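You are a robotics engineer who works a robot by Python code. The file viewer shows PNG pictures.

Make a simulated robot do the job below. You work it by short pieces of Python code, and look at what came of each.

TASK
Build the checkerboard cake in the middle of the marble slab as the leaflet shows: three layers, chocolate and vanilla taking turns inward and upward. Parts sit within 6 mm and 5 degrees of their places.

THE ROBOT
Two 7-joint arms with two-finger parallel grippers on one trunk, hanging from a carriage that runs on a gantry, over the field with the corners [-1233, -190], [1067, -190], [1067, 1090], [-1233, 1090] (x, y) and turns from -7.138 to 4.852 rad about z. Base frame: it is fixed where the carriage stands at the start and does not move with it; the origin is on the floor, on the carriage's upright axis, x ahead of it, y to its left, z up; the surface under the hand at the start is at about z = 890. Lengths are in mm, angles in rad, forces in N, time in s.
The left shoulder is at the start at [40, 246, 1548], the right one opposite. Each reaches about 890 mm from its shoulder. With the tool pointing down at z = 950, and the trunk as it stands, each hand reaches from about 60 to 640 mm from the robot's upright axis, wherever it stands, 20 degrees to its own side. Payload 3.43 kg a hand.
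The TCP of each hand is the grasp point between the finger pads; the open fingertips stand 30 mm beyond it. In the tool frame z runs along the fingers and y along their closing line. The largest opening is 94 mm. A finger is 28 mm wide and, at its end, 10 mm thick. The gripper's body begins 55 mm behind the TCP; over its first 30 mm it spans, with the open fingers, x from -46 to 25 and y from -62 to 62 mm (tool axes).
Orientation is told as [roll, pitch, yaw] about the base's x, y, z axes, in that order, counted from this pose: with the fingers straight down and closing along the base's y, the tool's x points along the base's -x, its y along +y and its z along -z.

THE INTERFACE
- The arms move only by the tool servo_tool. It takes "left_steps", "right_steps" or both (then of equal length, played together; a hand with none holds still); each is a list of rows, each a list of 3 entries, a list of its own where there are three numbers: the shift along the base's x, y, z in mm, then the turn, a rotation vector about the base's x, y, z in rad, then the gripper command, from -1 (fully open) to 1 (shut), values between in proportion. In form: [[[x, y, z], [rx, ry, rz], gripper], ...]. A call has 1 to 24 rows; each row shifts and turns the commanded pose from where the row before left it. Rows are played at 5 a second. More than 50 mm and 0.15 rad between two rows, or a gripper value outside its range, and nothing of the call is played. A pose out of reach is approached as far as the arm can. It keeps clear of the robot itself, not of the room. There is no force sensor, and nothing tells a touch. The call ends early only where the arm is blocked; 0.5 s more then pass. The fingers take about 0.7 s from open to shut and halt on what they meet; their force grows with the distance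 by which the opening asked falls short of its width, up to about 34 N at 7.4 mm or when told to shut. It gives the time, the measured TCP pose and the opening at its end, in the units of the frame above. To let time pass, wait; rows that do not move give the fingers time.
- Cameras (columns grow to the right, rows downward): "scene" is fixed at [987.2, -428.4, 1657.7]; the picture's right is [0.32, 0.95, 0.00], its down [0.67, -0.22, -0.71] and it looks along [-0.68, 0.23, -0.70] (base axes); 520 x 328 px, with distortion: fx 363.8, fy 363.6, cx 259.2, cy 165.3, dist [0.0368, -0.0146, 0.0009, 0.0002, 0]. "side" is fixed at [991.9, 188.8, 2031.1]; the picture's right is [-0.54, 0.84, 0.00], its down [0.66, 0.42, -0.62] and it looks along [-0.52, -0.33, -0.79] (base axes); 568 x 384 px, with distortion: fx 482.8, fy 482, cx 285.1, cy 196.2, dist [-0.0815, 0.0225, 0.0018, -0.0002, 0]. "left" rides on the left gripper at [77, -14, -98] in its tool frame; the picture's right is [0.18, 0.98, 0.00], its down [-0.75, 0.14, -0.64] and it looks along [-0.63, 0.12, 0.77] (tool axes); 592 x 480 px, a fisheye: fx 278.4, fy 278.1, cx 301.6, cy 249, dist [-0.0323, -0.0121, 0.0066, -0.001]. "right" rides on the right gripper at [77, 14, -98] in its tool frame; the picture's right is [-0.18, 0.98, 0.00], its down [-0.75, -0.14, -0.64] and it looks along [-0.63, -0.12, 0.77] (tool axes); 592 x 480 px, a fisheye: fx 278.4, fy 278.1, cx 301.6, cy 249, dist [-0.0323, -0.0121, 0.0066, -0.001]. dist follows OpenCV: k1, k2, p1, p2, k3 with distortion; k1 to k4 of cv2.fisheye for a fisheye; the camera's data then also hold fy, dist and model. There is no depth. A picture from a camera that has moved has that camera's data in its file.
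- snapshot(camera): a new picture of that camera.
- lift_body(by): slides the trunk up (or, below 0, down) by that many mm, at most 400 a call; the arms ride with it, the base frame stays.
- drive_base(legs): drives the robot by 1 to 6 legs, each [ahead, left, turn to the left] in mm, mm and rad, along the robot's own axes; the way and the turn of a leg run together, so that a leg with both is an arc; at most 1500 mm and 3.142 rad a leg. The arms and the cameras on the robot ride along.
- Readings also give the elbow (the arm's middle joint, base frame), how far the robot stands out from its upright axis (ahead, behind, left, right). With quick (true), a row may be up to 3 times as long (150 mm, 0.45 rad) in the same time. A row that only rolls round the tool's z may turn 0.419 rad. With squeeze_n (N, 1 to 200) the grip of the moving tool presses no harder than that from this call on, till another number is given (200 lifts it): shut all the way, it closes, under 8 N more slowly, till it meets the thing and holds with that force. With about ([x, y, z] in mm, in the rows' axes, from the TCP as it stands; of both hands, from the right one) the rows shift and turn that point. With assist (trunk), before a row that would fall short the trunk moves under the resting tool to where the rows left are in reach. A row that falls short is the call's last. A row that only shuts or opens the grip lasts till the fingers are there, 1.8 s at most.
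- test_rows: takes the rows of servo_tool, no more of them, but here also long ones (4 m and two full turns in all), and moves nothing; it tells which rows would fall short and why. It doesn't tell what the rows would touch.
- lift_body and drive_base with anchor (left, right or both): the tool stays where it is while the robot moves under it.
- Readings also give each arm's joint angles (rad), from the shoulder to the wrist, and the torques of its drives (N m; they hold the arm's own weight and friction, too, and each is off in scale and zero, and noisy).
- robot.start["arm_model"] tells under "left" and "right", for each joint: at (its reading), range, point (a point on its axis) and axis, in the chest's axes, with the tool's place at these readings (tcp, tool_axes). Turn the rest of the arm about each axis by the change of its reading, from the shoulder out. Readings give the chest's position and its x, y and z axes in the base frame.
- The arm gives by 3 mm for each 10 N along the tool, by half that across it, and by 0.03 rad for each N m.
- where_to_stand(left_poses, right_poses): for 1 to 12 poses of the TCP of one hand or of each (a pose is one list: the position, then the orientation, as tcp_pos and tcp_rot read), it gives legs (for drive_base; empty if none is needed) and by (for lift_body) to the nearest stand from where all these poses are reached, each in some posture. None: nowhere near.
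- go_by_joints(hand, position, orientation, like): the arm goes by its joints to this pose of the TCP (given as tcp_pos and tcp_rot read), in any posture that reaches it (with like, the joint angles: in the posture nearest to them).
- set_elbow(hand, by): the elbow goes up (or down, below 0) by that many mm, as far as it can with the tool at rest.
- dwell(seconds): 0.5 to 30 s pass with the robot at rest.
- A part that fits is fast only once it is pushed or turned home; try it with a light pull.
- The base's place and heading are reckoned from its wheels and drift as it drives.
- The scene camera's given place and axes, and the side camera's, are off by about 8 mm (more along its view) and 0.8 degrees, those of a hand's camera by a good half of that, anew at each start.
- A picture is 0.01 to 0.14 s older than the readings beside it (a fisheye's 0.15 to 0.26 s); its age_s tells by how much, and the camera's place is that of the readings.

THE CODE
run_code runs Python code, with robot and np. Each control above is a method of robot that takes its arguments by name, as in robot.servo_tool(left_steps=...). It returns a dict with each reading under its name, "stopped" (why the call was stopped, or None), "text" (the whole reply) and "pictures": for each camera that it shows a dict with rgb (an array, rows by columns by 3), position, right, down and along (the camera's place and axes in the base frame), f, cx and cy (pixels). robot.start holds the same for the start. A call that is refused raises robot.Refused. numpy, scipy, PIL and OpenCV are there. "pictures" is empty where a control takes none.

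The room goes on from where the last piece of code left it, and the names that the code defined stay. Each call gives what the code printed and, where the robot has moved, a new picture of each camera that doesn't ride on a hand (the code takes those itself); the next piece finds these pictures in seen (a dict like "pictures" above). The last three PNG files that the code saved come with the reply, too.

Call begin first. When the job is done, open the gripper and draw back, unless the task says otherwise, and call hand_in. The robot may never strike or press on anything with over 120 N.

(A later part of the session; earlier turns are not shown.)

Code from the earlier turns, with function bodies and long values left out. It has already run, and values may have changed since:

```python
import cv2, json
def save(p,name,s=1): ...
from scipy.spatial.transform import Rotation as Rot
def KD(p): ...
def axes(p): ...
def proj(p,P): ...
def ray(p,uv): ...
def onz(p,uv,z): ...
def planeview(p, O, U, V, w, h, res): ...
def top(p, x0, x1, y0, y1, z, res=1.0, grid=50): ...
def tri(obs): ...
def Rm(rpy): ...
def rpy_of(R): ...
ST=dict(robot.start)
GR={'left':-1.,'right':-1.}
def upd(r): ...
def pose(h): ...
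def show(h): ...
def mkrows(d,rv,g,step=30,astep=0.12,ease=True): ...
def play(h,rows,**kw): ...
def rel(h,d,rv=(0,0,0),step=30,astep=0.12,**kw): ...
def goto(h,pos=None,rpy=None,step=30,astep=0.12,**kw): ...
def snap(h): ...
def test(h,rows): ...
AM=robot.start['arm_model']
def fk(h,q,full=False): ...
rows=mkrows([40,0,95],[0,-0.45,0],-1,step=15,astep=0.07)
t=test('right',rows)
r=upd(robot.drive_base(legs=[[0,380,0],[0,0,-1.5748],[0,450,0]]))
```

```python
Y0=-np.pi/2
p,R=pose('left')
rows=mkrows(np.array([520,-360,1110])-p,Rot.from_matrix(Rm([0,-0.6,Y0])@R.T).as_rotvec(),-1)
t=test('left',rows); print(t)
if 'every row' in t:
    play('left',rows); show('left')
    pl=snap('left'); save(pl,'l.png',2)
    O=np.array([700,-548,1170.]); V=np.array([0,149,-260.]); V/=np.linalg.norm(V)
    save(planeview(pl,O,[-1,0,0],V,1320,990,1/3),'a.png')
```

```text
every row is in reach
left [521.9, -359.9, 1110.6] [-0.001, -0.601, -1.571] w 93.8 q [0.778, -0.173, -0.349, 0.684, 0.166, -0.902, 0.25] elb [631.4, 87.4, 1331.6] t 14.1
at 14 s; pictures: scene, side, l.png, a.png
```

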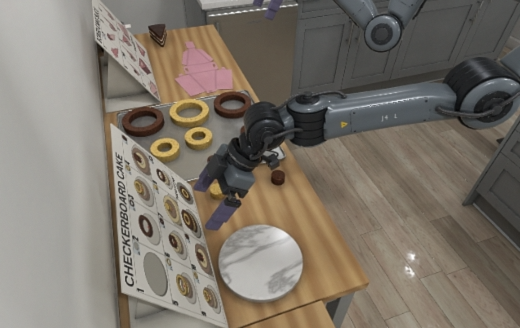

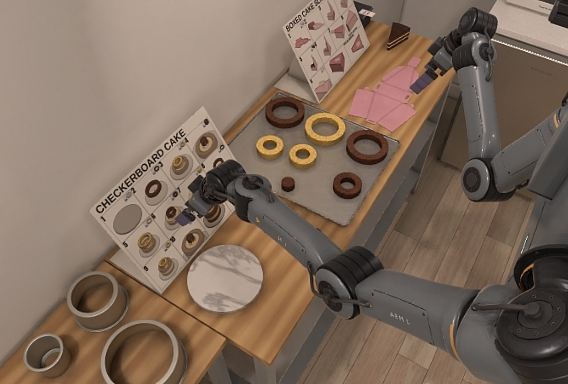

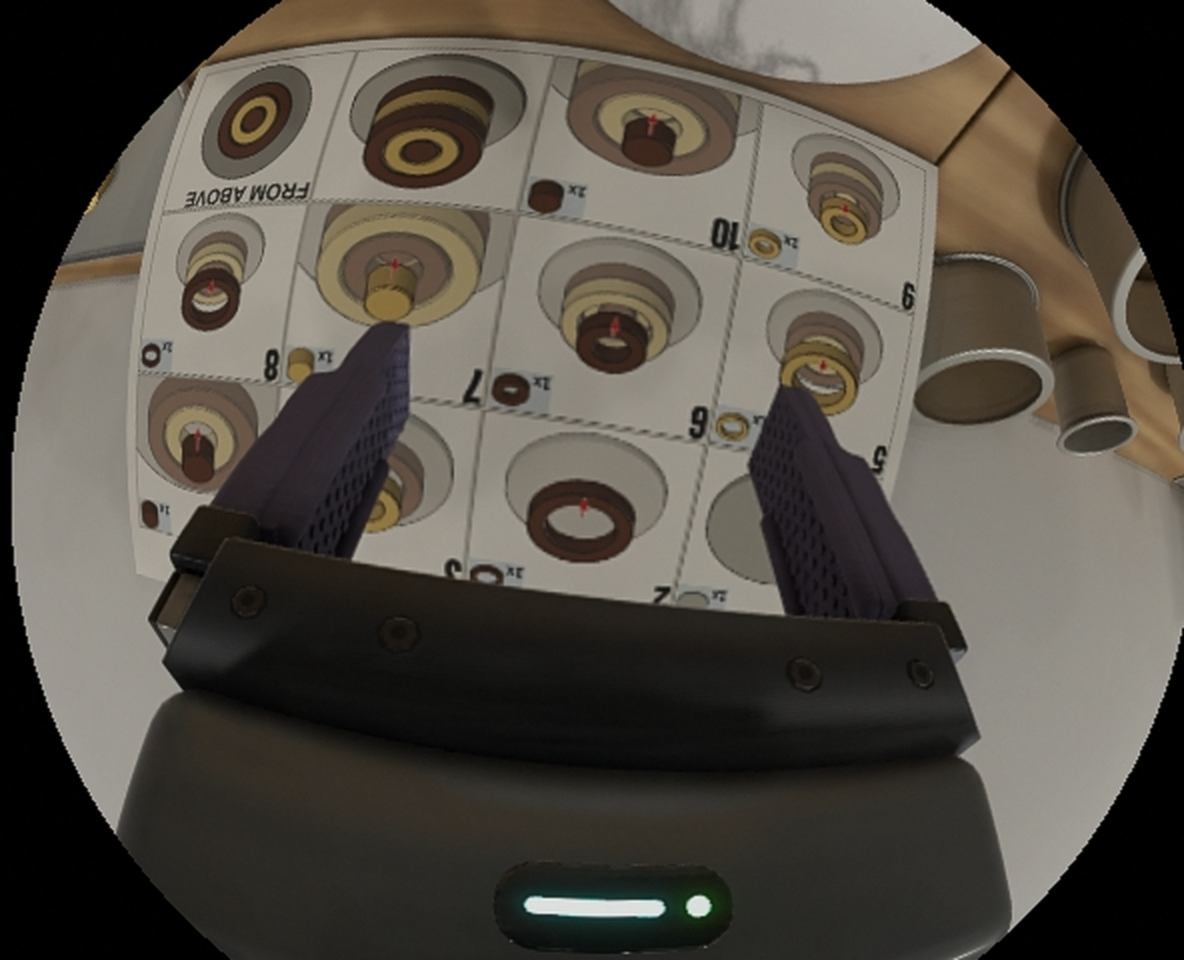

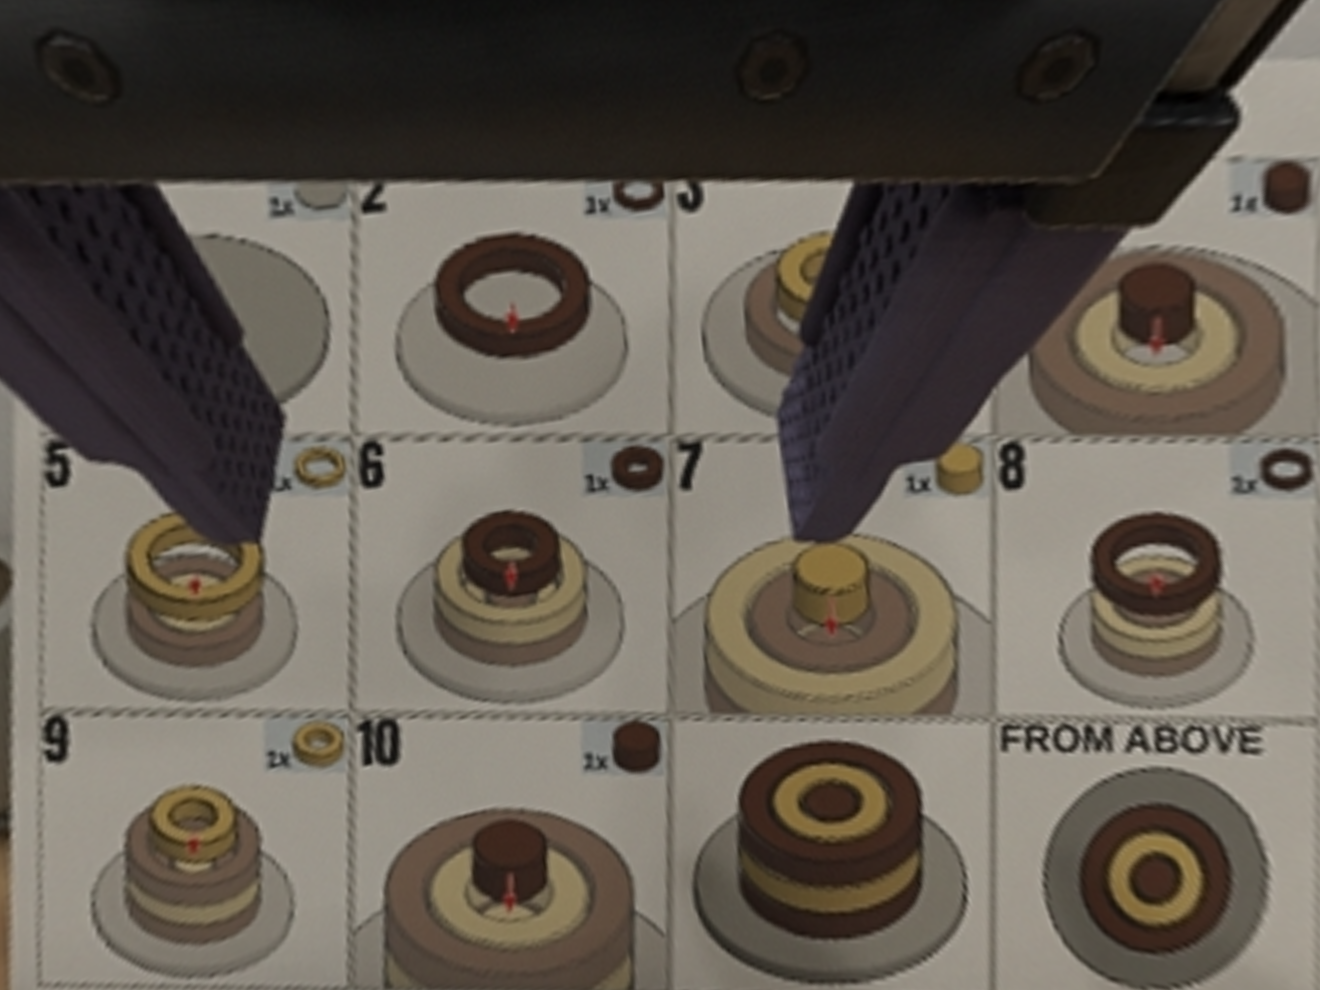

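```python
goto('left',[600,-200,1180],[0,-0.4,Y0]); show('left')
p,R=pose('left')
rows=mkrows(np.array([850,-80,1180])-p,Rot.from_matrix(Rm([0,-0.3,Y0])@R.T).as_rotvec(),-1)
t=test('left',rows); print(t)
if 'every row' in t: play('left',rows); show('left')
P=[[-70,-490,930,0,0,Y0],[-70,-490,1080,0,0,Y0],[-70,-180,930,0,0,Y0],[-70,-180,1080,0,0,Y0],[555,-283,930,0,0,Y0],[555,-283,1100,0,0,Y0],[320,-150,930,0,0,Y0],[320,-150,1100,0,0,Y0]]
print(robot.where_to_stand(right_poses=P))
show('right')
```

```text
left [599.0, -199.7, 1179.6] [0.002, -0.401, -1.569] w 93.8 q [0.333, 0.031, -0.323, 1.676, 0.204, -1.606, 0.126] elb [699.8, 198.1, 1233.7] t 16.2
every row is in reach
left [850.5, -80.7, 1180.0] [-0.005, -0.301, -1.571] w 93.8 q [0.131, -0.065, 0.447, 1.984, 0.079, -1.805, -0.524] elb [694.7, 268.9, 1215.3] t 18.9
{'stopped': None, 'text': 'legs: [[567.4, -0.9, 0.0]]\nby: 0.0', 'legs': [[567.4, -0.9, 0.0]], 'by': 0.0, 'pictures': {}}
right [-64.9, -32.3, 1244.7] [0.001, -0.449, -1.577] w 93.9 q [0.316, -0.037, 0.826, 2.033, 0.213, -1.925, -1.025] elb [197.1, 215.1, 1231.1] t 18.9
at 19 s; pictures: scene, side
```

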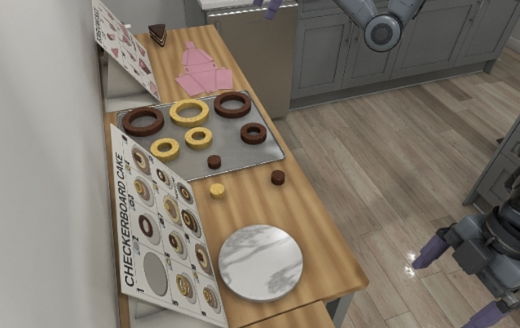

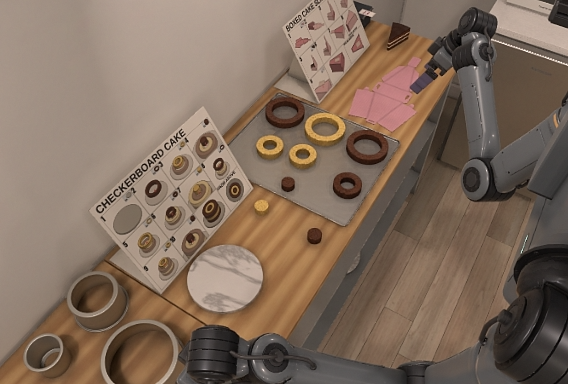

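```python
print(test('right',[[[200,0,-100],[0,0,0],-1]]))
p,R=pose('right')
rows=mkrows(np.array([100,-60,1150])-p,Rot.from_matrix(Rm([0,-0.2,Y0])@R.T).as_rotvec(),-1)
t=test('right',rows); print(t)
if 'every row' in t: play('right',rows); show('right')
r=upd(robot.drive_base(legs=[[300,0,0.006]])); print(r['text'])
```

```text
every row is in reach
right hand would fall short: row 7, 8 (row 7: the arm would meet the robot's body; short by 8.0 mm and 0.017 rad; another posture of the arm reaches the last pose; with assist the robot looks for a place from which the rows are in reach)
time_s: 21.1
left_tcp_pos: [859.9, -381.7, 1178.8]
left_tcp_rot: [-0.004, -0.301, -1.552]
left_gripper_width: 93.8
left_joint angles: [0.129, -0.063, 0.445, 1.984, 0.079, -1.805, -0.52]
left_joint torques: [11.3, 2.51, -1.9, 8.64, -0.39, 0.04, 0.06]
left_elbow: [695.0, -37.7, 1214.1]
right_tcp_pos: [-58.1, -350.6, 1244.6]
right_tcp_rot: [0.002, -0.448, -1.56]
right_gripper_width: 93.9
right_joint angles: [0.316, -0.037, 0.826, 2.033, 0.213, -1.925, -1.023]
right_joint torques: [11.43, 6.1, -2.49, 7.45, -0.28, 0.28, 0.03]
right_elbow: [202.8, -100.3, 1231.5]
trunk travel left (down, up): [-781.0, 0.0]
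robot x, y, heading: [454.4, 70.6, -1.56]
stands out: [485.0, 94.0, 460.0, 581.0]
chest position: [455.6, 70.8, 1547.7]
chest axes: [[0.0124, -0.9999, 0.0001], [0.9999, 0.0124, 0.0], [0.0, 0.0001, 1.0]]
at 21 s; pictures: scene, side
```

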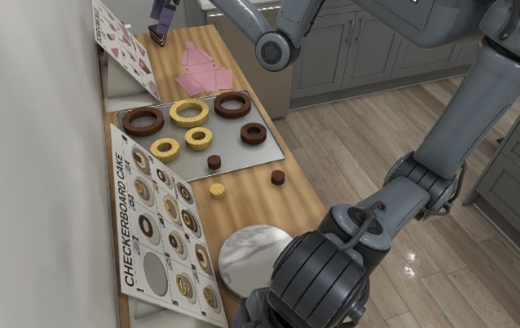

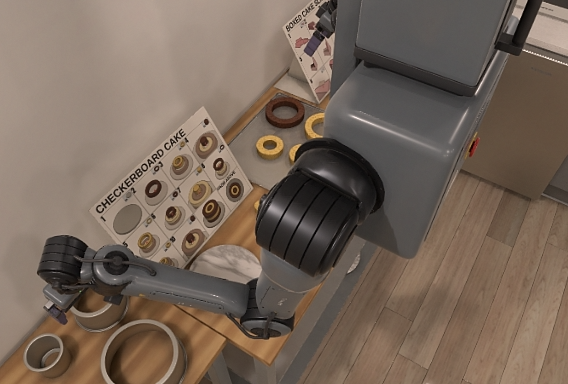

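```python
def pathrows(h,wps,g=None):
    p,R=pose(h); rows=[]
    for w in wps:
        R2=Rm(w[3:]); rows.append([(np.array(w[:3],float)-p).tolist(),Rot.from_matrix(R2@R.T).as_rotvec().tolist(),GR[h] if g is None else g]); p=np.array(w[:3],float); R=R2
    return rows
def tpath(h,wps): return test(h,pathrows(h,wps))
a=[0,0,Y0]
print(tpath('right',[[0,-330,1070]+a,[-14,-490,1000]+a,[-14,-490,930]+a,[-14,-490,1020]+a,[100,-280,1050]+a,[555,-283,1060]+a,[555,-283,930]+a,[611,-283,930]+a,[500,-283,930]+a,[500,-283,1100]+a,[320,-150,1050]+a,[320,-150,930]+a]))
print(tpath('right',[[0,-330,1070]+a,[-70,-490,1000]+a,[-70,-490,930]+a]))
```

```text
right hand would fall short: row 3, 7, 8, 10, 11 (row 3: the arm is stretched; short by 9.0 mm and 0.0 rad; another posture of the arm reaches the last pose; with assist the robot looks for a place from which the rows are in reach)
right hand would fall short: row 3 (row 3: the arm is stretched; short by 42.0 mm and 0.0 rad; the last pose is in reach with the trunk moved by -150.0 mm; with assist the robot looks for a place from which the rows are in reach)
at 21 s; pictures: scene, side
```

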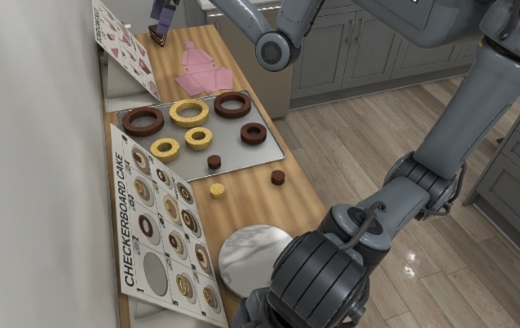

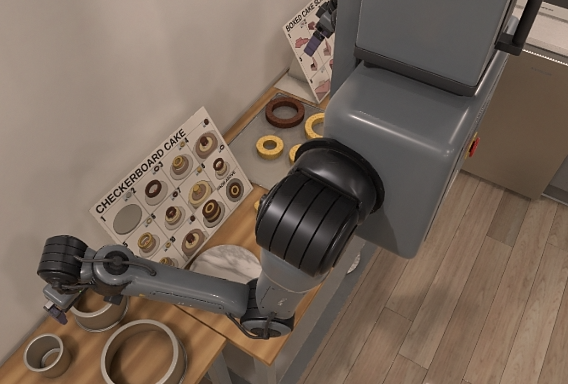

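```python
print(tpath('right',[[0,-330,1070]+a,[555,-283,1060]+a,[555,-283,930]+a]))
print(tpath('right',[[0,-330,1070]+a,[555,-283,1060]+a,[555,-283,1100]+a]))
print(tpath('right',[[0,-330,1070]+a,[320,-150,1050]+a,[320,-150,930]+a]))
from scipy.optimize import least_squares
def fkc(h,q):
    m=AM[h]; T=np.eye(4); pts=[]
    for i in range(7):
        ax=np.array(m['axis'][i]); ax=ax/np.linalg.norm(ax); p=np.array(m['point'][i])
        pts.append((T@np.r_[p,1])[:3])
        R=cv2.Rodrigues(ax*(q[i]-m['at'][i]))[0]
        Ti=np.eye(4); Ti[:3,:3]=R; Ti[:3,3]=p-R@p; T=T@Ti
    return (T@np.r_[m['tcp'],1])[:3],T[:3,:3]@np.array(m['tool_axes']).T,np.array(pts)
def ik(h,pos,rpy,stand,q0):
    X,Y,Z,hd=stand; C=Rot.from_euler('z',hd).as_matrix()
    pc=C.T@(np.array(pos,float)-[X,Y,Z]); Rc=C.T@Rm(rpy)
    rg=np.array(AM[h]['range']); lo=rg[:,0]+0.12; hi=rg[:,1]-0.12; lo[3]=0.35
    def f(q):
        p,R,_=fkc(h,q); return np.r_[p-pc,200*cv2.Rodrigues(R@Rc.T)[0].ravel(),0.3*(q-q0)]
    s=least_squares(f,np.clip(q0,lo+1e-3,hi-1e-3),bounds=(lo,hi),max_nfev=40)
    return s.x,np.linalg.norm(s.fun[:6])
q0=np.array([0.3,0.1,0.3,1.4,0.1,-1.6,-0.3])
for stand in [(454,70,1548,Y0),(520,40,1470,Y0),(500,70,1450,Y0+0.3),(450,70,1480,Y0+0.5),(480,100,1450,Y0+0.4)]:
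    print(stand)
    for pos in [(-14,-490,920),(-14,-490,1020),(-70,-180,920),(555,-283,920),(611,-283,920),(555,-283,1080),(320,-150,930),(320,-150,1050)]:
        q,e=ik('right',pos,a,stand,q0); print('  ',pos,q.round(2),round(e,1))
```

```text
right hand would fall short: row 2, 3 (row 2: the arm would meet the robot's body; short by 442.0 mm and 0.0 rad; another posture of the arm reaches the last pose; with assist the robot looks for a place from which the rows are in reach)
right hand would fall short: row 2, 3 (row 2: the arm would meet the robot's body; short by 442.0 mm and 0.0 rad; another posture of the arm reaches the last pose; with assist the robot looks for a place from which the rows are in reach)
every row is in reach
(454, 70, 1548, -1.5707963267948966)
   (-14, -490, 920) [ 0.68  0.26  0.31  0.35  0.   -1.04 -0.4 ] 12.0
   (-14, -490, 1020) [ 0.54  0.21  0.34  0.89  0.01 -1.46 -0.42] 0.0
   (-70, -180, 920) [-0.08 -0.05  0.92  1.48 -0.17 -1.38 -0.75] 0.0
   (555, -283, 920) [ 0.25 -0.18 -0.85  1.01 -0.29 -1.3   1.14] 0.0
   (611, -283, 920) [ 0.42 -0.28 -1.    0.77 -0.51 -1.15  1.49] 7.6
   (555, -283, 1080) [ 0.21 -0.14 -0.96  1.53  0.44 -1.79  0.53] 0.0
   (320, -150, 930) [-0.44  0.22 -0.5   1.82  0.14 -1.33  0.4 ] 0.0
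   (320, -150, 1050) [-0.48  0.27 -0.48  2.2  -0.02 -1.65  0.57] 0.0
(520, 40, 1470, -1.5707963267948966)
   (-14, -490, 920) [ 0.55  0.29  0.45  0.77  0.03 -1.38 -0.56] 0.0
   (-14, -490, 1020) [ 0.49  0.27  0.45  1.13  0.05 -1.69 -0.57] 0.0
   (-70, -180, 920) [-0.01  0.02  0.97  1.59  0.52 -1.6  -1.49] 0.0
   (555, -283, 920) [ 0.01 -0.01 -0.81  1.58  0.11 -1.6   0.7 ] 0.0
   (611, -283, 920) [ 0.09 -0.11 -0.87  1.43  0.02 -1.58  0.86] 0.0
   (555, -283, 1080) [ 0.01 -0.01 -0.78  1.99  0.   -1.89  0.78] 27.1
   (320, -150, 930) [-0.58  0.22 -0.48  2.13  0.99 -1.46 -0.48] 0.0
   (320, -150, 1050) [ 0.04  0.81 -1.24  2.39  1.35 -1.89 -0.  ] 22.5
(500, 70, 1450, -1.2707963267948965)
   (-14, -490, 920) [ 0.32  0.33  0.8   1.07  0.17 -1.52 -0.73] 0.0
   (-14, -490, 1020) [ 0.3   0.34  0.81  1.35  0.03 -1.8  -0.59] 0.0
   (-70, -180, 920) [-0.03 -0.05  1.42  1.71  0.23 -1.66 -1.36] 0.0
   (555, -283, 920) [-0.07  0.03 -0.54  1.73 -0.06 -1.66  0.89] 0.0
   (611, -283, 920) [ 0.04 -0.04 -0.63  1.59 -0.06 -1.65  0.99] 0.0
   (555, -283, 1080) [-0.07  0.04 -0.55  2.13  0.   -1.89  0.85] 37.7
   (320, -150, 930) [-0.7   0.15 -0.36  2.23  1.22 -1.44 -0.55] 0.0
   (320, -150, 1050) [-0.24  0.8  -0.93  2.39  1.35 -1.89  0.08] 56.6
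(450, 70, 1480, -1.0707963267948966)
   (-14, -490, 920) [ 0.17  0.25  1.03  1.2   0.26 -1.5  -0.82] 0.0
   (-14, -490, 1020) [ 0.13  0.26  1.04  1.49  0.07 -1.78 -0.63] 0.0
   (-70, -180, 920) [ 0.01 -0.15  1.68  1.72  0.43 -1.57 -1.61] 0.0
   (555, -283, 920) [-0.07  0.04 -0.54  1.66  0.28 -1.58  0.77] 0.0
   (611, -283, 920) [ 0.04 -0.03 -0.58  1.51  0.1  -1.56  0.98] 0.0
   (555, -283, 1080) [-0.08  0.04 -0.48  2.08  0.   -1.89  0.99] 23.2
   (320, -150, 930) [-0.87 -0.05 -0.2   2.19  0.68 -1.27 -0.06] 0.0
   (320, -150, 1050) [-0.22  0.81 -1.13  2.39  1.35 -1.76  0.42] 42.3
(480, 100, 1450, -1.1707963267948966)
   (-14, -490, 920) [ 0.28  0.37  0.9   1.06  0.03 -1.52 -0.58] 0.0
   (-14, -490, 1020) [ 0.27  0.38  0.85  1.33  0.17 -1.8  -0.68] 0.0
   (-70, -180, 920) [-0.03 -0.06  1.47  1.72  0.32 -1.66 -1.38] 0.0
   (555, -283, 920) [-0.04  0.01 -0.44  1.7  -0.05 -1.66  0.89] 0.0
   (611, -283, 920) [ 0.08 -0.04 -0.57  1.55  0.14 -1.64  0.84] 0.0
   (555, -283, 1080) [-0.04  0.02 -0.45  2.1   0.   -1.89  0.85] 37.5
   (320, -150, 930) [-0.74  0.11 -0.24  2.24  0.85 -1.46 -0.19] 0.0
   (320, -150, 1050) [-0.29  0.78 -0.83  2.39  1.35 -1.89  0.11] 52.2
at 21 s; pictures: scene, side
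```

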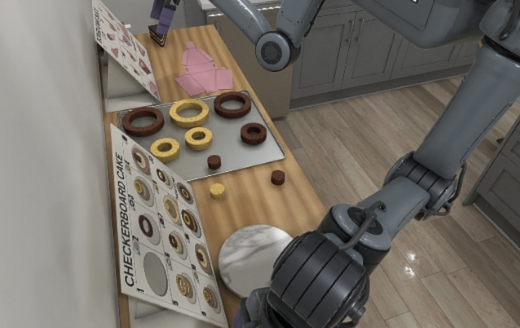

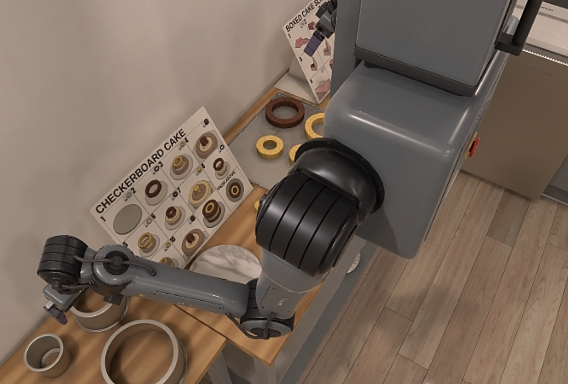

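```python
def go(h,pos=None,rpy=None,step=30,astep=0.12,**kw):
    p,R=pose(h)
    d=np.zeros(3) if pos is None else np.array(pos,float)-p
    rv=np.zeros(3) if rpy is None else Rot.from_matrix(Rm(rpy)@R.T).as_rotvec()
    t=test(h,[[d.tolist(),rv.tolist(),GR[h]]])
    if 'every row' not in t: raise RuntimeError(t)
    r=rel(h,d,rv,step,astep,**kw)
    if 'out of reach' in r['text'] or r['stopped']: raise RuntimeError(r['text'])
    return r
go('right',[-40,-220,1070],[0,0,Y0-0.2]); show('right')
r=upd(robot.set_elbow(hand='right',by=60)); show('right')
r=upd(robot.drive_base(legs=[[0,0,0.39]])); print(r['text'])
print(tpath('right',[[0,-330,1070]+a,[-14,-490,1000]+a,[-14,-490,920]+a,[-14,-490,1020]+a,[100,-280,1050]+a,[555,-283,1060]+a,[555,-283,920]+a,[611,-283,920]+a,[500,-283,920]+a,[500,-283,1080]+a,[320,-150,1000]+a,[320,-150,920]+a]))
```

```text
right [-40.4, -218.1, 1069.3] [-0.002, -0.002, -1.767] w 93.9 q [-0.115, -0.044, 0.723, 1.913, 0.201, -1.799, -0.709] elb [201.5, 43.3, 1208.2] t 23.3
right [-40.4, -218.2, 1069.6] [-0.004, -0.004, -1.767] w 93.9 q [-0.218, 0.342, 0.267, 1.801, 1.335, -1.962, -1.312] elb [89.1, 65.5, 1232.2] t 25.1
time_s: 26.9
left_tcp_pos: [1003.8, -189.3, 1180.6]
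left_tcp_rot: [-0.004, -0.3, -1.155]
left_gripper_width: 93.8
left_joint angles: [0.131, -0.063, 0.445, 1.984, 0.08, -1.805, -0.522]
left_joint torques: [11.25, 3.24, -2.34, 9.05, -0.39, -0.09, 0.02]
left_elbow: [720.2, 62.9, 1212.5]
right_tcp_pos: [111.5, -387.3, 1070.4]
right_tcp_rot: [0.001, -0.001, -1.367]
right_gripper_width: 93.9
right_joint angles: [-0.218, 0.34, 0.267, 1.803, 1.332, -1.963, -1.309]
right_joint torques: [5.62, 8.76, 3.59, 7.44, 0.09, 0.06, -0.03]
right_elbow: [119.8, -75.7, 1233.6]
trunk travel left (down, up): [-781.0, 0.0]
robot x, y, heading: [457.0, 71.3, -1.16]
stands out: [485.0, 94.0, 460.0, 562.0]
chest position: [455.7, 70.7, 1547.4]
chest axes: [[0.3989, -0.917, -0.0001], [0.917, 0.3989, 0.0001], [0.0, -0.0001, 1.0]]
every row is in reach
at 27 s; pictures: scene, side
```

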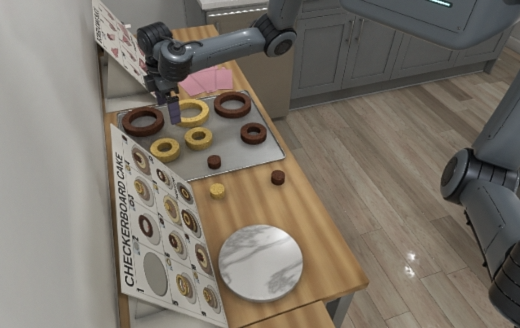

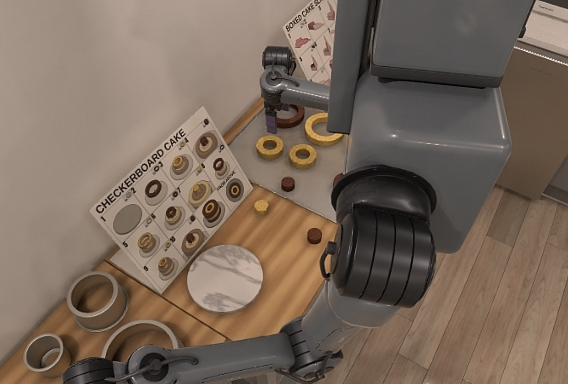

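```python
import time
def shot(h='right',wait=0.5):
    upd(robot.dwell(seconds=wait)); return snap(h)
def mosaic(ims,cols=2):
    ims=[i['rgb'] if isinstance(i,dict) else i for i in ims]
    h=max(i.shape[0] for i in ims); w=max(i.shape[1] for i in ims)
    rows=(len(ims)+cols-1)//cols; M=np.zeros((rows*h,cols*w,3),np.uint8)
    for k,i in enumerate(ims): M[k//cols*h:k//cols*h+i.shape[0],k%cols*w:k%cols*w+i.shape[1]]=i
    return M
CAL=[]
for pos,rpy in [((60,-400,1060),(0,0,Y0)),((80,-400,990),(0,0,Y0)),((20,-380,1000),(0,0,Y0-0.7)),((130,-350,1000),(0,0,Y0+0.7)),((-50,-390,1000),(0,0,Y0)),((0,-250,1030),(0,0,Y0))]:
    go('right',pos,rpy); CAL.append(shot()); show('right')
save(mosaic(CAL,3),'a.png')
save(CAL[1],'b.png',2)
```

```text
right [58.5, -399.8, 1060.3] [-0.002, 0.002, -1.569] w 93.9 q [-0.127, 0.253, 0.501, 1.686, 1.157, -1.878, -1.215] elb [151.5, -90.1, 1222.2] t 28.4
right [80.7, -401.5, 989.4] [-0.003, -0.006, -1.57] w 93.9 q [0.045, 0.031, 0.681, 1.518, 1.103, -1.566, -1.375] elb [232.4, -110.9, 1208.6] t 30.1
right [21.0, -377.0, 999.8] [0.009, 0.001, -2.269] w 93.9 q [0.044, 0.094, 0.813, 1.491, 1.199, -1.614, -0.906] elb [212.2, -117.3, 1215.5] t 32.4
right [129.7, -352.0, 999.8] [-0.004, 0.001, -0.877] w 93.9 q [-0.187, -0.101, 0.604, 1.812, 0.648, -1.606, -1.541] elb [244.7, -21.2, 1211.9] t 35.9
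right [-47.9, -389.8, 997.9] [-0.002, -0.003, -1.571] w 93.9 q [0.11, 0.161, 1.018, 1.37, 0.775, -1.557, -1.391] elb [193.2, -143.4, 1217.6] t 38.4
right [-2.2, -250.8, 1030.5] [-0.001, 0.003, -1.567] w 93.9 q [-0.208, -0.127, 1.023, 1.887, 0.819, -1.719, -1.429] elb [239.6, -5.0, 1209.2] t 40.6
at 41 s; pictures: scene, side, a.png, b.png
```

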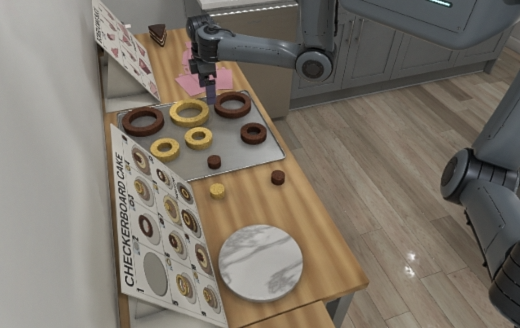

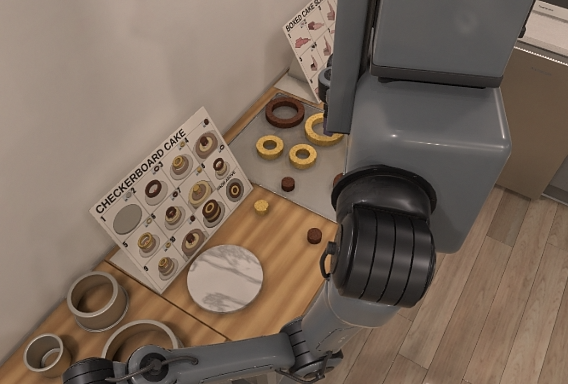

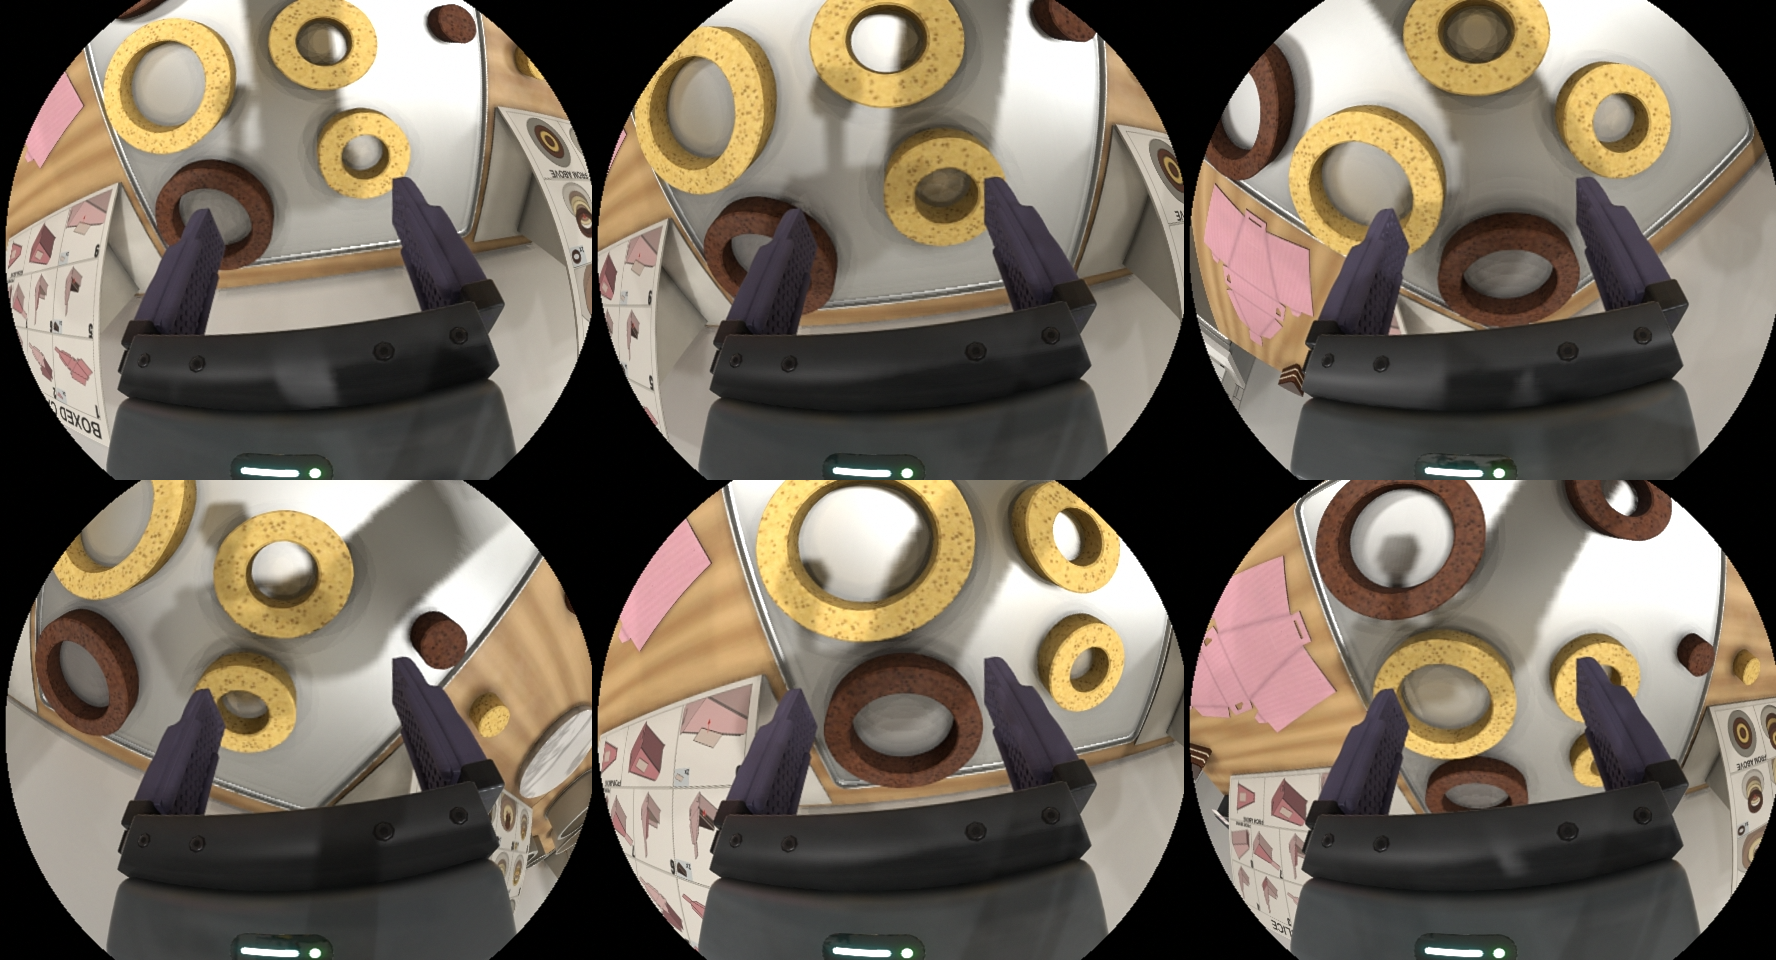

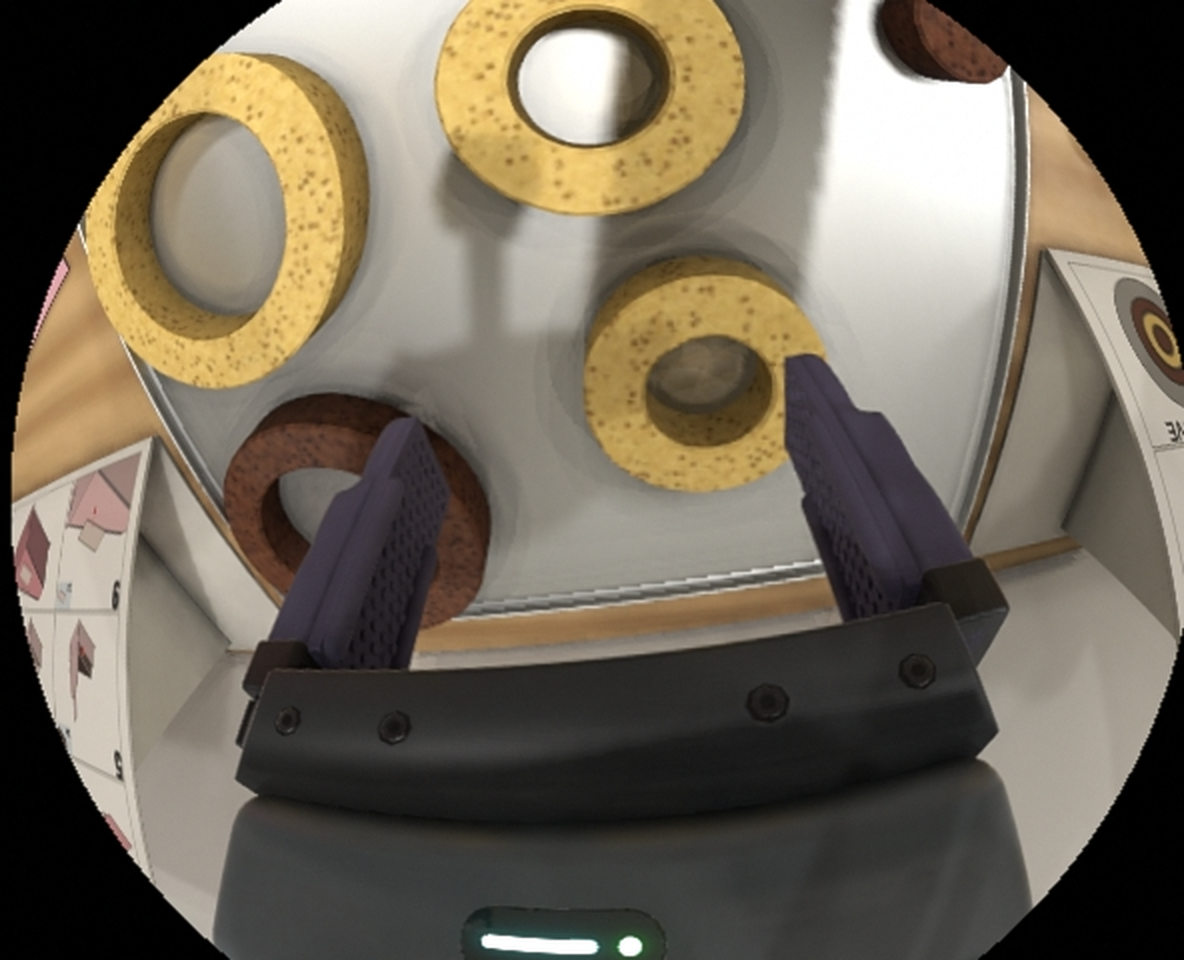

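```python
import pickle
pickle.dump(CAL,open('cal.pkl','wb'))
for p in CAL:
    R=Rm(p['rpy']); print((R.T@(p['position']-p['tcp'])).round(2),(axes(p)@R).round(4).tolist())
save(mosaic([top(CAL[i],-180,260,-580,-80,920,0.8) for i in range(6)],3),'a.png')
```

```text
[ 77.97  14.35 -96.67] [[-0.1856, 0.9826, 0.0002], [-0.7528, -0.142, -0.6427], [-0.6315, -0.1194, 0.7661]]
[ 77.2   14.37 -98.71] [[-0.1845, 0.9828, -0.0004], [-0.7541, -0.1418, -0.6412], [-0.6303, -0.118, 0.7674]]
[ 77.42  14.45 -97.6 ] [[-0.1855, 0.9826, -0.0001], [-0.7521, -0.142, -0.6436], [-0.6324, -0.1193, 0.7654]]
[ 77.72  15.13 -97.48] [[-0.1851, 0.9827, -0.0006], [-0.7531, -0.1422, -0.6424], [-0.6314, -0.1185, 0.7664]]
[ 77.91  15.59 -97.57] [[-0.1808, 0.9835, -0.0004], [-0.7538, -0.1388, -0.6422], [-0.6317, -0.1159, 0.7665]]
[ 78.44  15.2  -97.78] [[-0.1849, 0.9828, 0.0008], [-0.754, -0.1414, -0.6414], [-0.6303, -0.1192, 0.7672]]
at 41 s; pictures: a.png
```

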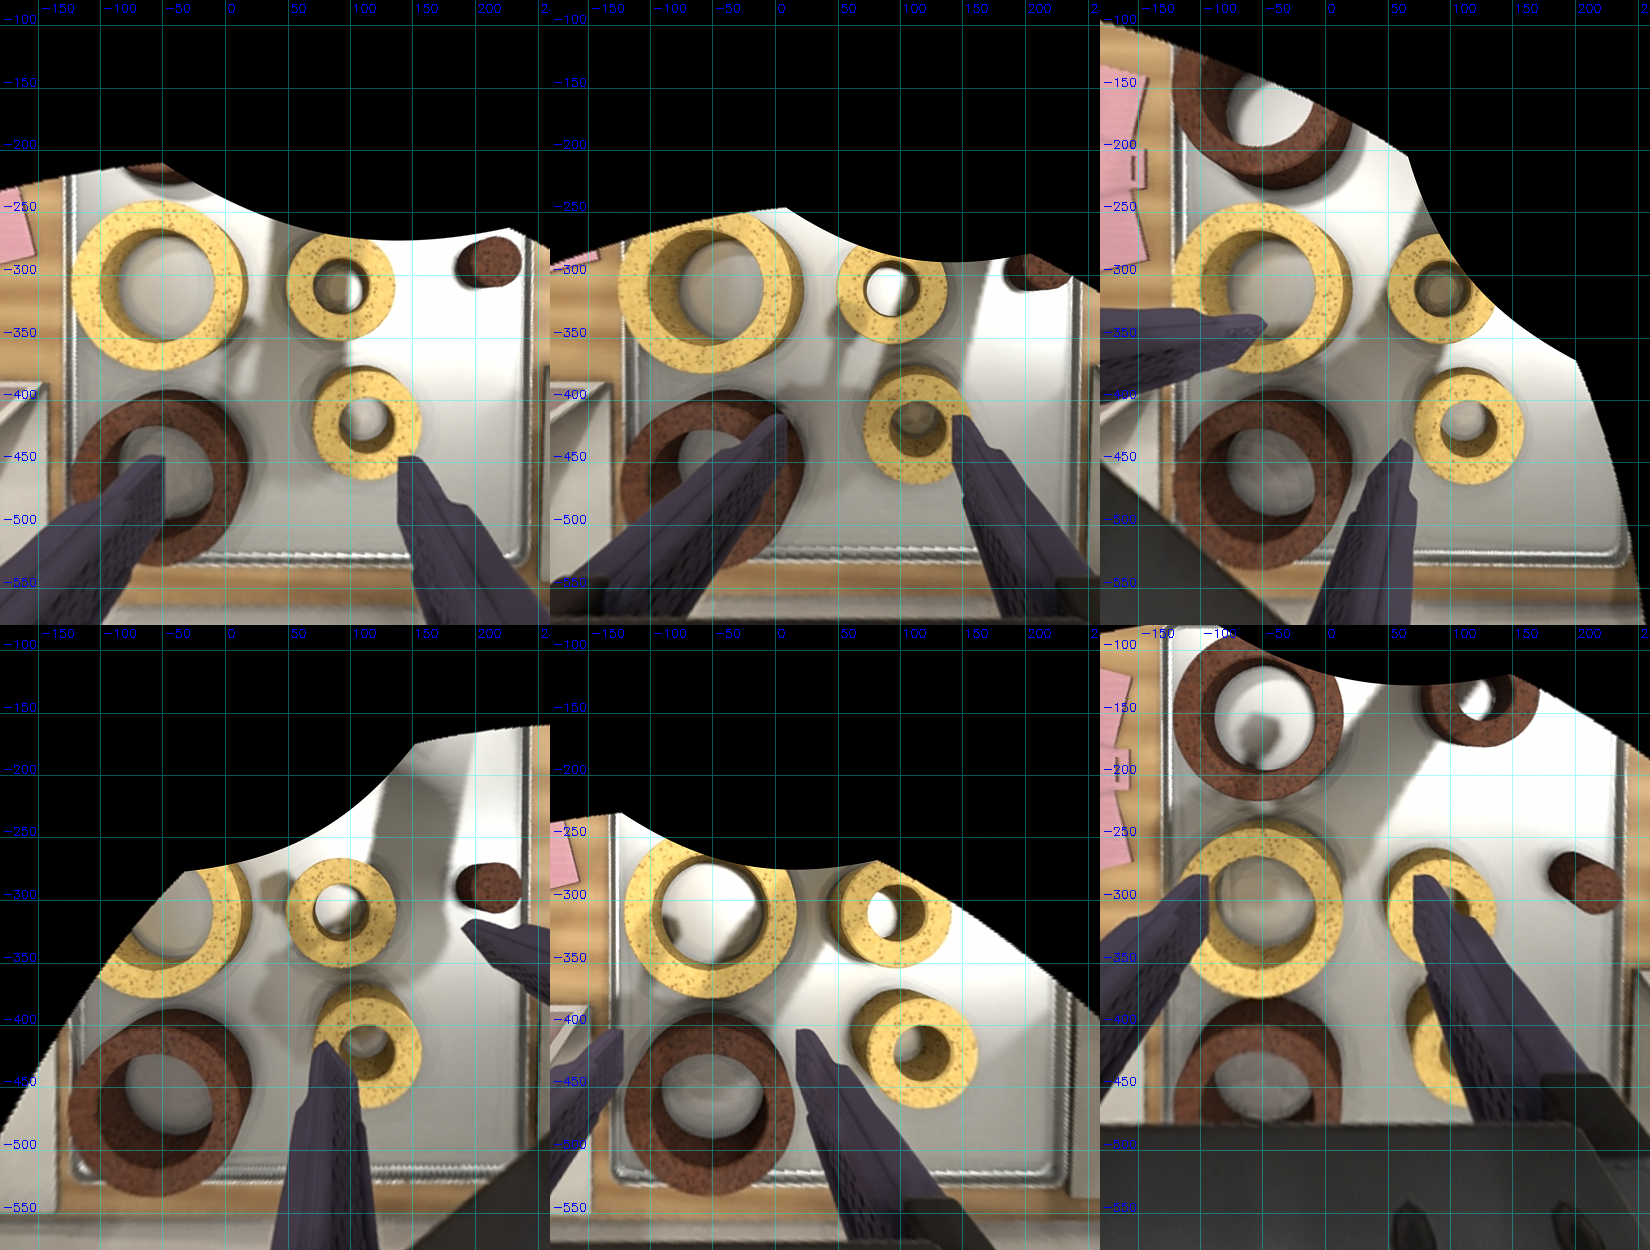

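```python
from scipy.ndimage import map_coordinates, gaussian_filter1d
CAMT={'right':(np.array([77.,14,-98]),np.array([[-0.1848,0.9828,0],[-0.7533,-0.1416,-0.6422],[-0.6312,-0.1187,0.7665]])),
      'left':(np.array([77.,-14,-98]),np.array([[0.1848,0.9828,0],[-0.7533,0.1416,-0.6422],[-0.6312,0.1187,0.7665]]))}
EXT={'right':np.zeros(6),'left':np.zeros(6)}
def toolpose(p):
    # tool pose from the picture's nominal camera data
    t,A=CAMT[p['hand']]; u,s,vt=np.linalg.svd(A); A=u@vt
    R=axes(p).T@A
    return np.array(p['position'])-R@t,R
def cal(p,e=None,d=None):
    e=EXT[p['hand']] if e is None else e
    o,R=toolpose(p)
    dR=cv2.Rodrigues(R@e[3:6])[0]
    A=axes(p)@dR.T; pos=np.array(p['position'])+R@e[:3]
    if d is not None:
        pos=pos+d[:3]; A=A@cv2.Rodrigues(d[3:6])[0].T
    q=dict(p); q['position']=pos; q['right'],q['down'],q['along']=A
    q['o']=o; q['R']=R
    return q
def boxpts(x0,x1,y0,y1,z0,z1,n=6):
    g=np.meshgrid(np.linspace(x0,x1,n),np.linspace(y0,y1,n),np.linspace(z0,z1,n)); return np.stack([k.ravel() for k in g],1)
def gmask(q,w,m=3):
    H,W=q['rgb'].shape[:2]; M=np.zeros((H,W),np.uint8)
    for s in(1,-1):
        for b in [(-14-m,14+m,w/2-m,w/2+11+m,5,30+m),(-14-m,14+m,w/2-m,w/2+19+m,-25,12),(-14-m,14+m,w/2-m,w/2+24+m,-55,-25)]:
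            P=boxpts(*b)*[1,s,1]; uv=proj(q,P@q['R'].T+q['o']); uv=uv[uv[:,0]>-999]
            cv2.fillConvexPoly(M,cv2.convexHull(uv.astype(np.int32)),1)
    if q['hand']=='right': poly=[(110,325),(250,325),(380,312),(480,280),(510,280),(520,480),(90,480)]
    else: poly=[(70,280),(110,260),(250,288),(400,300),(490,300),(520,480),(50,480)]
    cv2.fillPoly(M,[np.array(poly,np.int32)],1)
    yy,xx=np.mgrid[:H,:W]; M[np.hypot(xx-q['cx'],yy-q['cy'])>286]=1
    M[:3]=1;M[-3:]=1;M[:,:3]=1;M[:,-3:]=1
    return M
def circ(c,r,z,ang): return np.stack([c[0]+r*np.cos(ang),c[1]+r*np.sin(ang),np.full(len(ang),z,float)],1)
def blocked(cam,P,solids,eps=0.7):
    out=np.zeros(len(P),bool)
    for s in solids:
        zs=np.linspace(s['zb']+eps,s['zt']-eps,10)
        for z in zs:
            t=(z-P[:,2])/(cam[2]-P[:,2]); Q=P+(cam-P)*t[:,None]
            r=np.hypot(Q[:,0]-s['c'][0],Q[:,1]-s['c'][1])
            out|=(t>0.004)&(r<s['ro']-0.05)&(r>s['ri']+0.05 if s['ri']>0 else r>-1)
    return out
def feat(p):
    if 'F' not in p:
        lab=cv2.cvtColor(p['rgb'].astype(np.float32)/255,cv2.COLOR_RGB2Lab); lab[...,1:]*=1.5
        p['F']=lab
    return p['F']
def edgepts(q,F,M,P,P2,win,thr=1.5):
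    # P: model points, P2: slightly advanced along curve
    uv=proj(q,P); t=proj(q,P2)-uv; t/=np.linalg.norm(t,axis=1)[:,None]+1e-12; n=np.stack([-t[:,1],t[:,0]],1)
    H,W=M.shape; ss=np.arange(-win-1.5,win+1.51,0.5)
    ok=np.ones(len(P),bool)
    for s in(-win,0,win):
        x=np.round(uv+n*s).astype(int); ins=(x[:,0]>=0)&(x[:,0]<W)&(x[:,1]>=0)&(x[:,1]<H)
        ok&=ins; ok[ins]&=M[x[ins,1],x[ins,0]]==0
    prof=0
    for k in(-2,-1,0,1,2):
        X=uv[:,None,:]+n[:,None,:]*ss[None,:,None]+t[:,None,:]*k
        prof=prof+np.stack([map_coordinates(F[...,c],[X[...,1],X[...,0]],order=1,mode='nearest') for c in range(3)],-1)/5
    g=np.linalg.norm(gaussian_filter1d(prof,1.2,axis=1,order=1),axis=2)*2
    g2=g*np.exp(-0.5*(ss/(win*1.0))**2); g2[:,:3]=0; g2[:,-3:]=0
    i=g2.argmax(1); ar=np.arange(len(P))
    for it in range(2):
        i=np.clip(i+(g[ar,i+1]>g[ar,i]).astype(int)-(g[ar,i-1]>g[ar,i]).astype(int),1,len(ss)-2)
    a,b,c=g[ar,i-1],g[ar,i],g[ar,i+1]
    off=np.clip(0.5*(a-c)/np.minimum(a-2*b+c,-1e-9),-1,1)
    s=ss[i]+0.5*off
    ok&=(b>thr)&(np.abs(s)<win)&(b>=a)&(b>=c)
    return uv+n*s[:,None],n,ok,b
def rims(s):
    L=[('ro','zt'),('ro','zb')]
    if s['ri']>0: L+=[('ri','zt'),('ri','zb')]
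    return L
def collect(q,F,M,s,solids,win,which=None,thr=1.5):
    out=[]; cam=np.array(q['position'])
    for rk,zk in (which or rims(s)):
        ang=np.linspace(0,2*np.pi,int(max(40,s[rk]*2)),endpoint=False)
        P=circ(s['c'],s[rk],s[zk],ang); P2=circ(s['c'],s[rk],s[zk],ang+0.01)
        vis=~blocked(cam,P,solids)
        if zk=='zb':
            v=cam-P; rad=(v[:,0]*np.cos(ang)+v[:,1]*np.sin(ang))/v[:,2]*(1 if rk=='ro' else -1)
            vis&=rad*(s['zt']-s['zb'])>4
        uv,n,ok,b=edgepts(q,F,M,P,P2,win,thr); ok&=vis
        if ok.sum(): out.append((rk,zk,ang[ok],uv[ok],n[ok]))
    return out
def draw(q,solids,S=2,pts=None,M=None):
    im=cv2.resize(q['rgb'],None,fx=S,fy=S,interpolation=cv2.INTER_CUBIC)
    if M is not None:
        cs,_=cv2.findContours(cv2.resize(M,None,fx=S,fy=S,interpolation=0),cv2.RETR_LIST,cv2.CHAIN_APPROX_SIMPLE); cv2.drawContours(im,cs,-1,(0,0,255),1)
    for s in solids:
        for rk,zk in rims(s):
            ang=np.linspace(0,2*np.pi,90,endpoint=False); P=circ(s['c'],s[rk],s[zk],ang); P=P[~blocked(np.array(q['position']),P,solids)]
            if len(P):
                for u in proj(q,P): cv2.circle(im,(int(round((u[0]+.5)*S-.5)),int(round((u[1]+.5)*S-.5))),1,(0,255,0) if zk=='zt' else (0,200,255),-1)
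    if pts is not None:
        for u in pts: cv2.circle(im,(int(round((u[0]+.5)*S-.5)),int(round((u[1]+.5)*S-.5))),1,(255,0,0),-1)
    return im
def S_(x,y,ro,ri,zt=920,zb=893): return dict(c=np.array([x,y],float),ro=ro,ri=ri,zt=zt,zb=zb)
OBJ={'BV':S_(-54,-310,68,45.5),'BC2':S_(-54,-467,68,45.5),'BC1':S_(-54,-153,68,45.5),'MV1':S_(93,-310,43.5,22.5),'MV2':S_(114,-422,43.5,22.5),'MC':S_(126,-133,43.5,22.5),'CC1':S_(217,-290,20.5,0)}
for p in CAL: p['w']=94
save(mosaic([draw(cal(CAL[i]),list(OBJ.values()),1.5,M=gmask(cal(CAL[i]),94)) for i in(1,3,4,5)],2),'a.png')
```

```text
at 41 s; pictures: a.png
```

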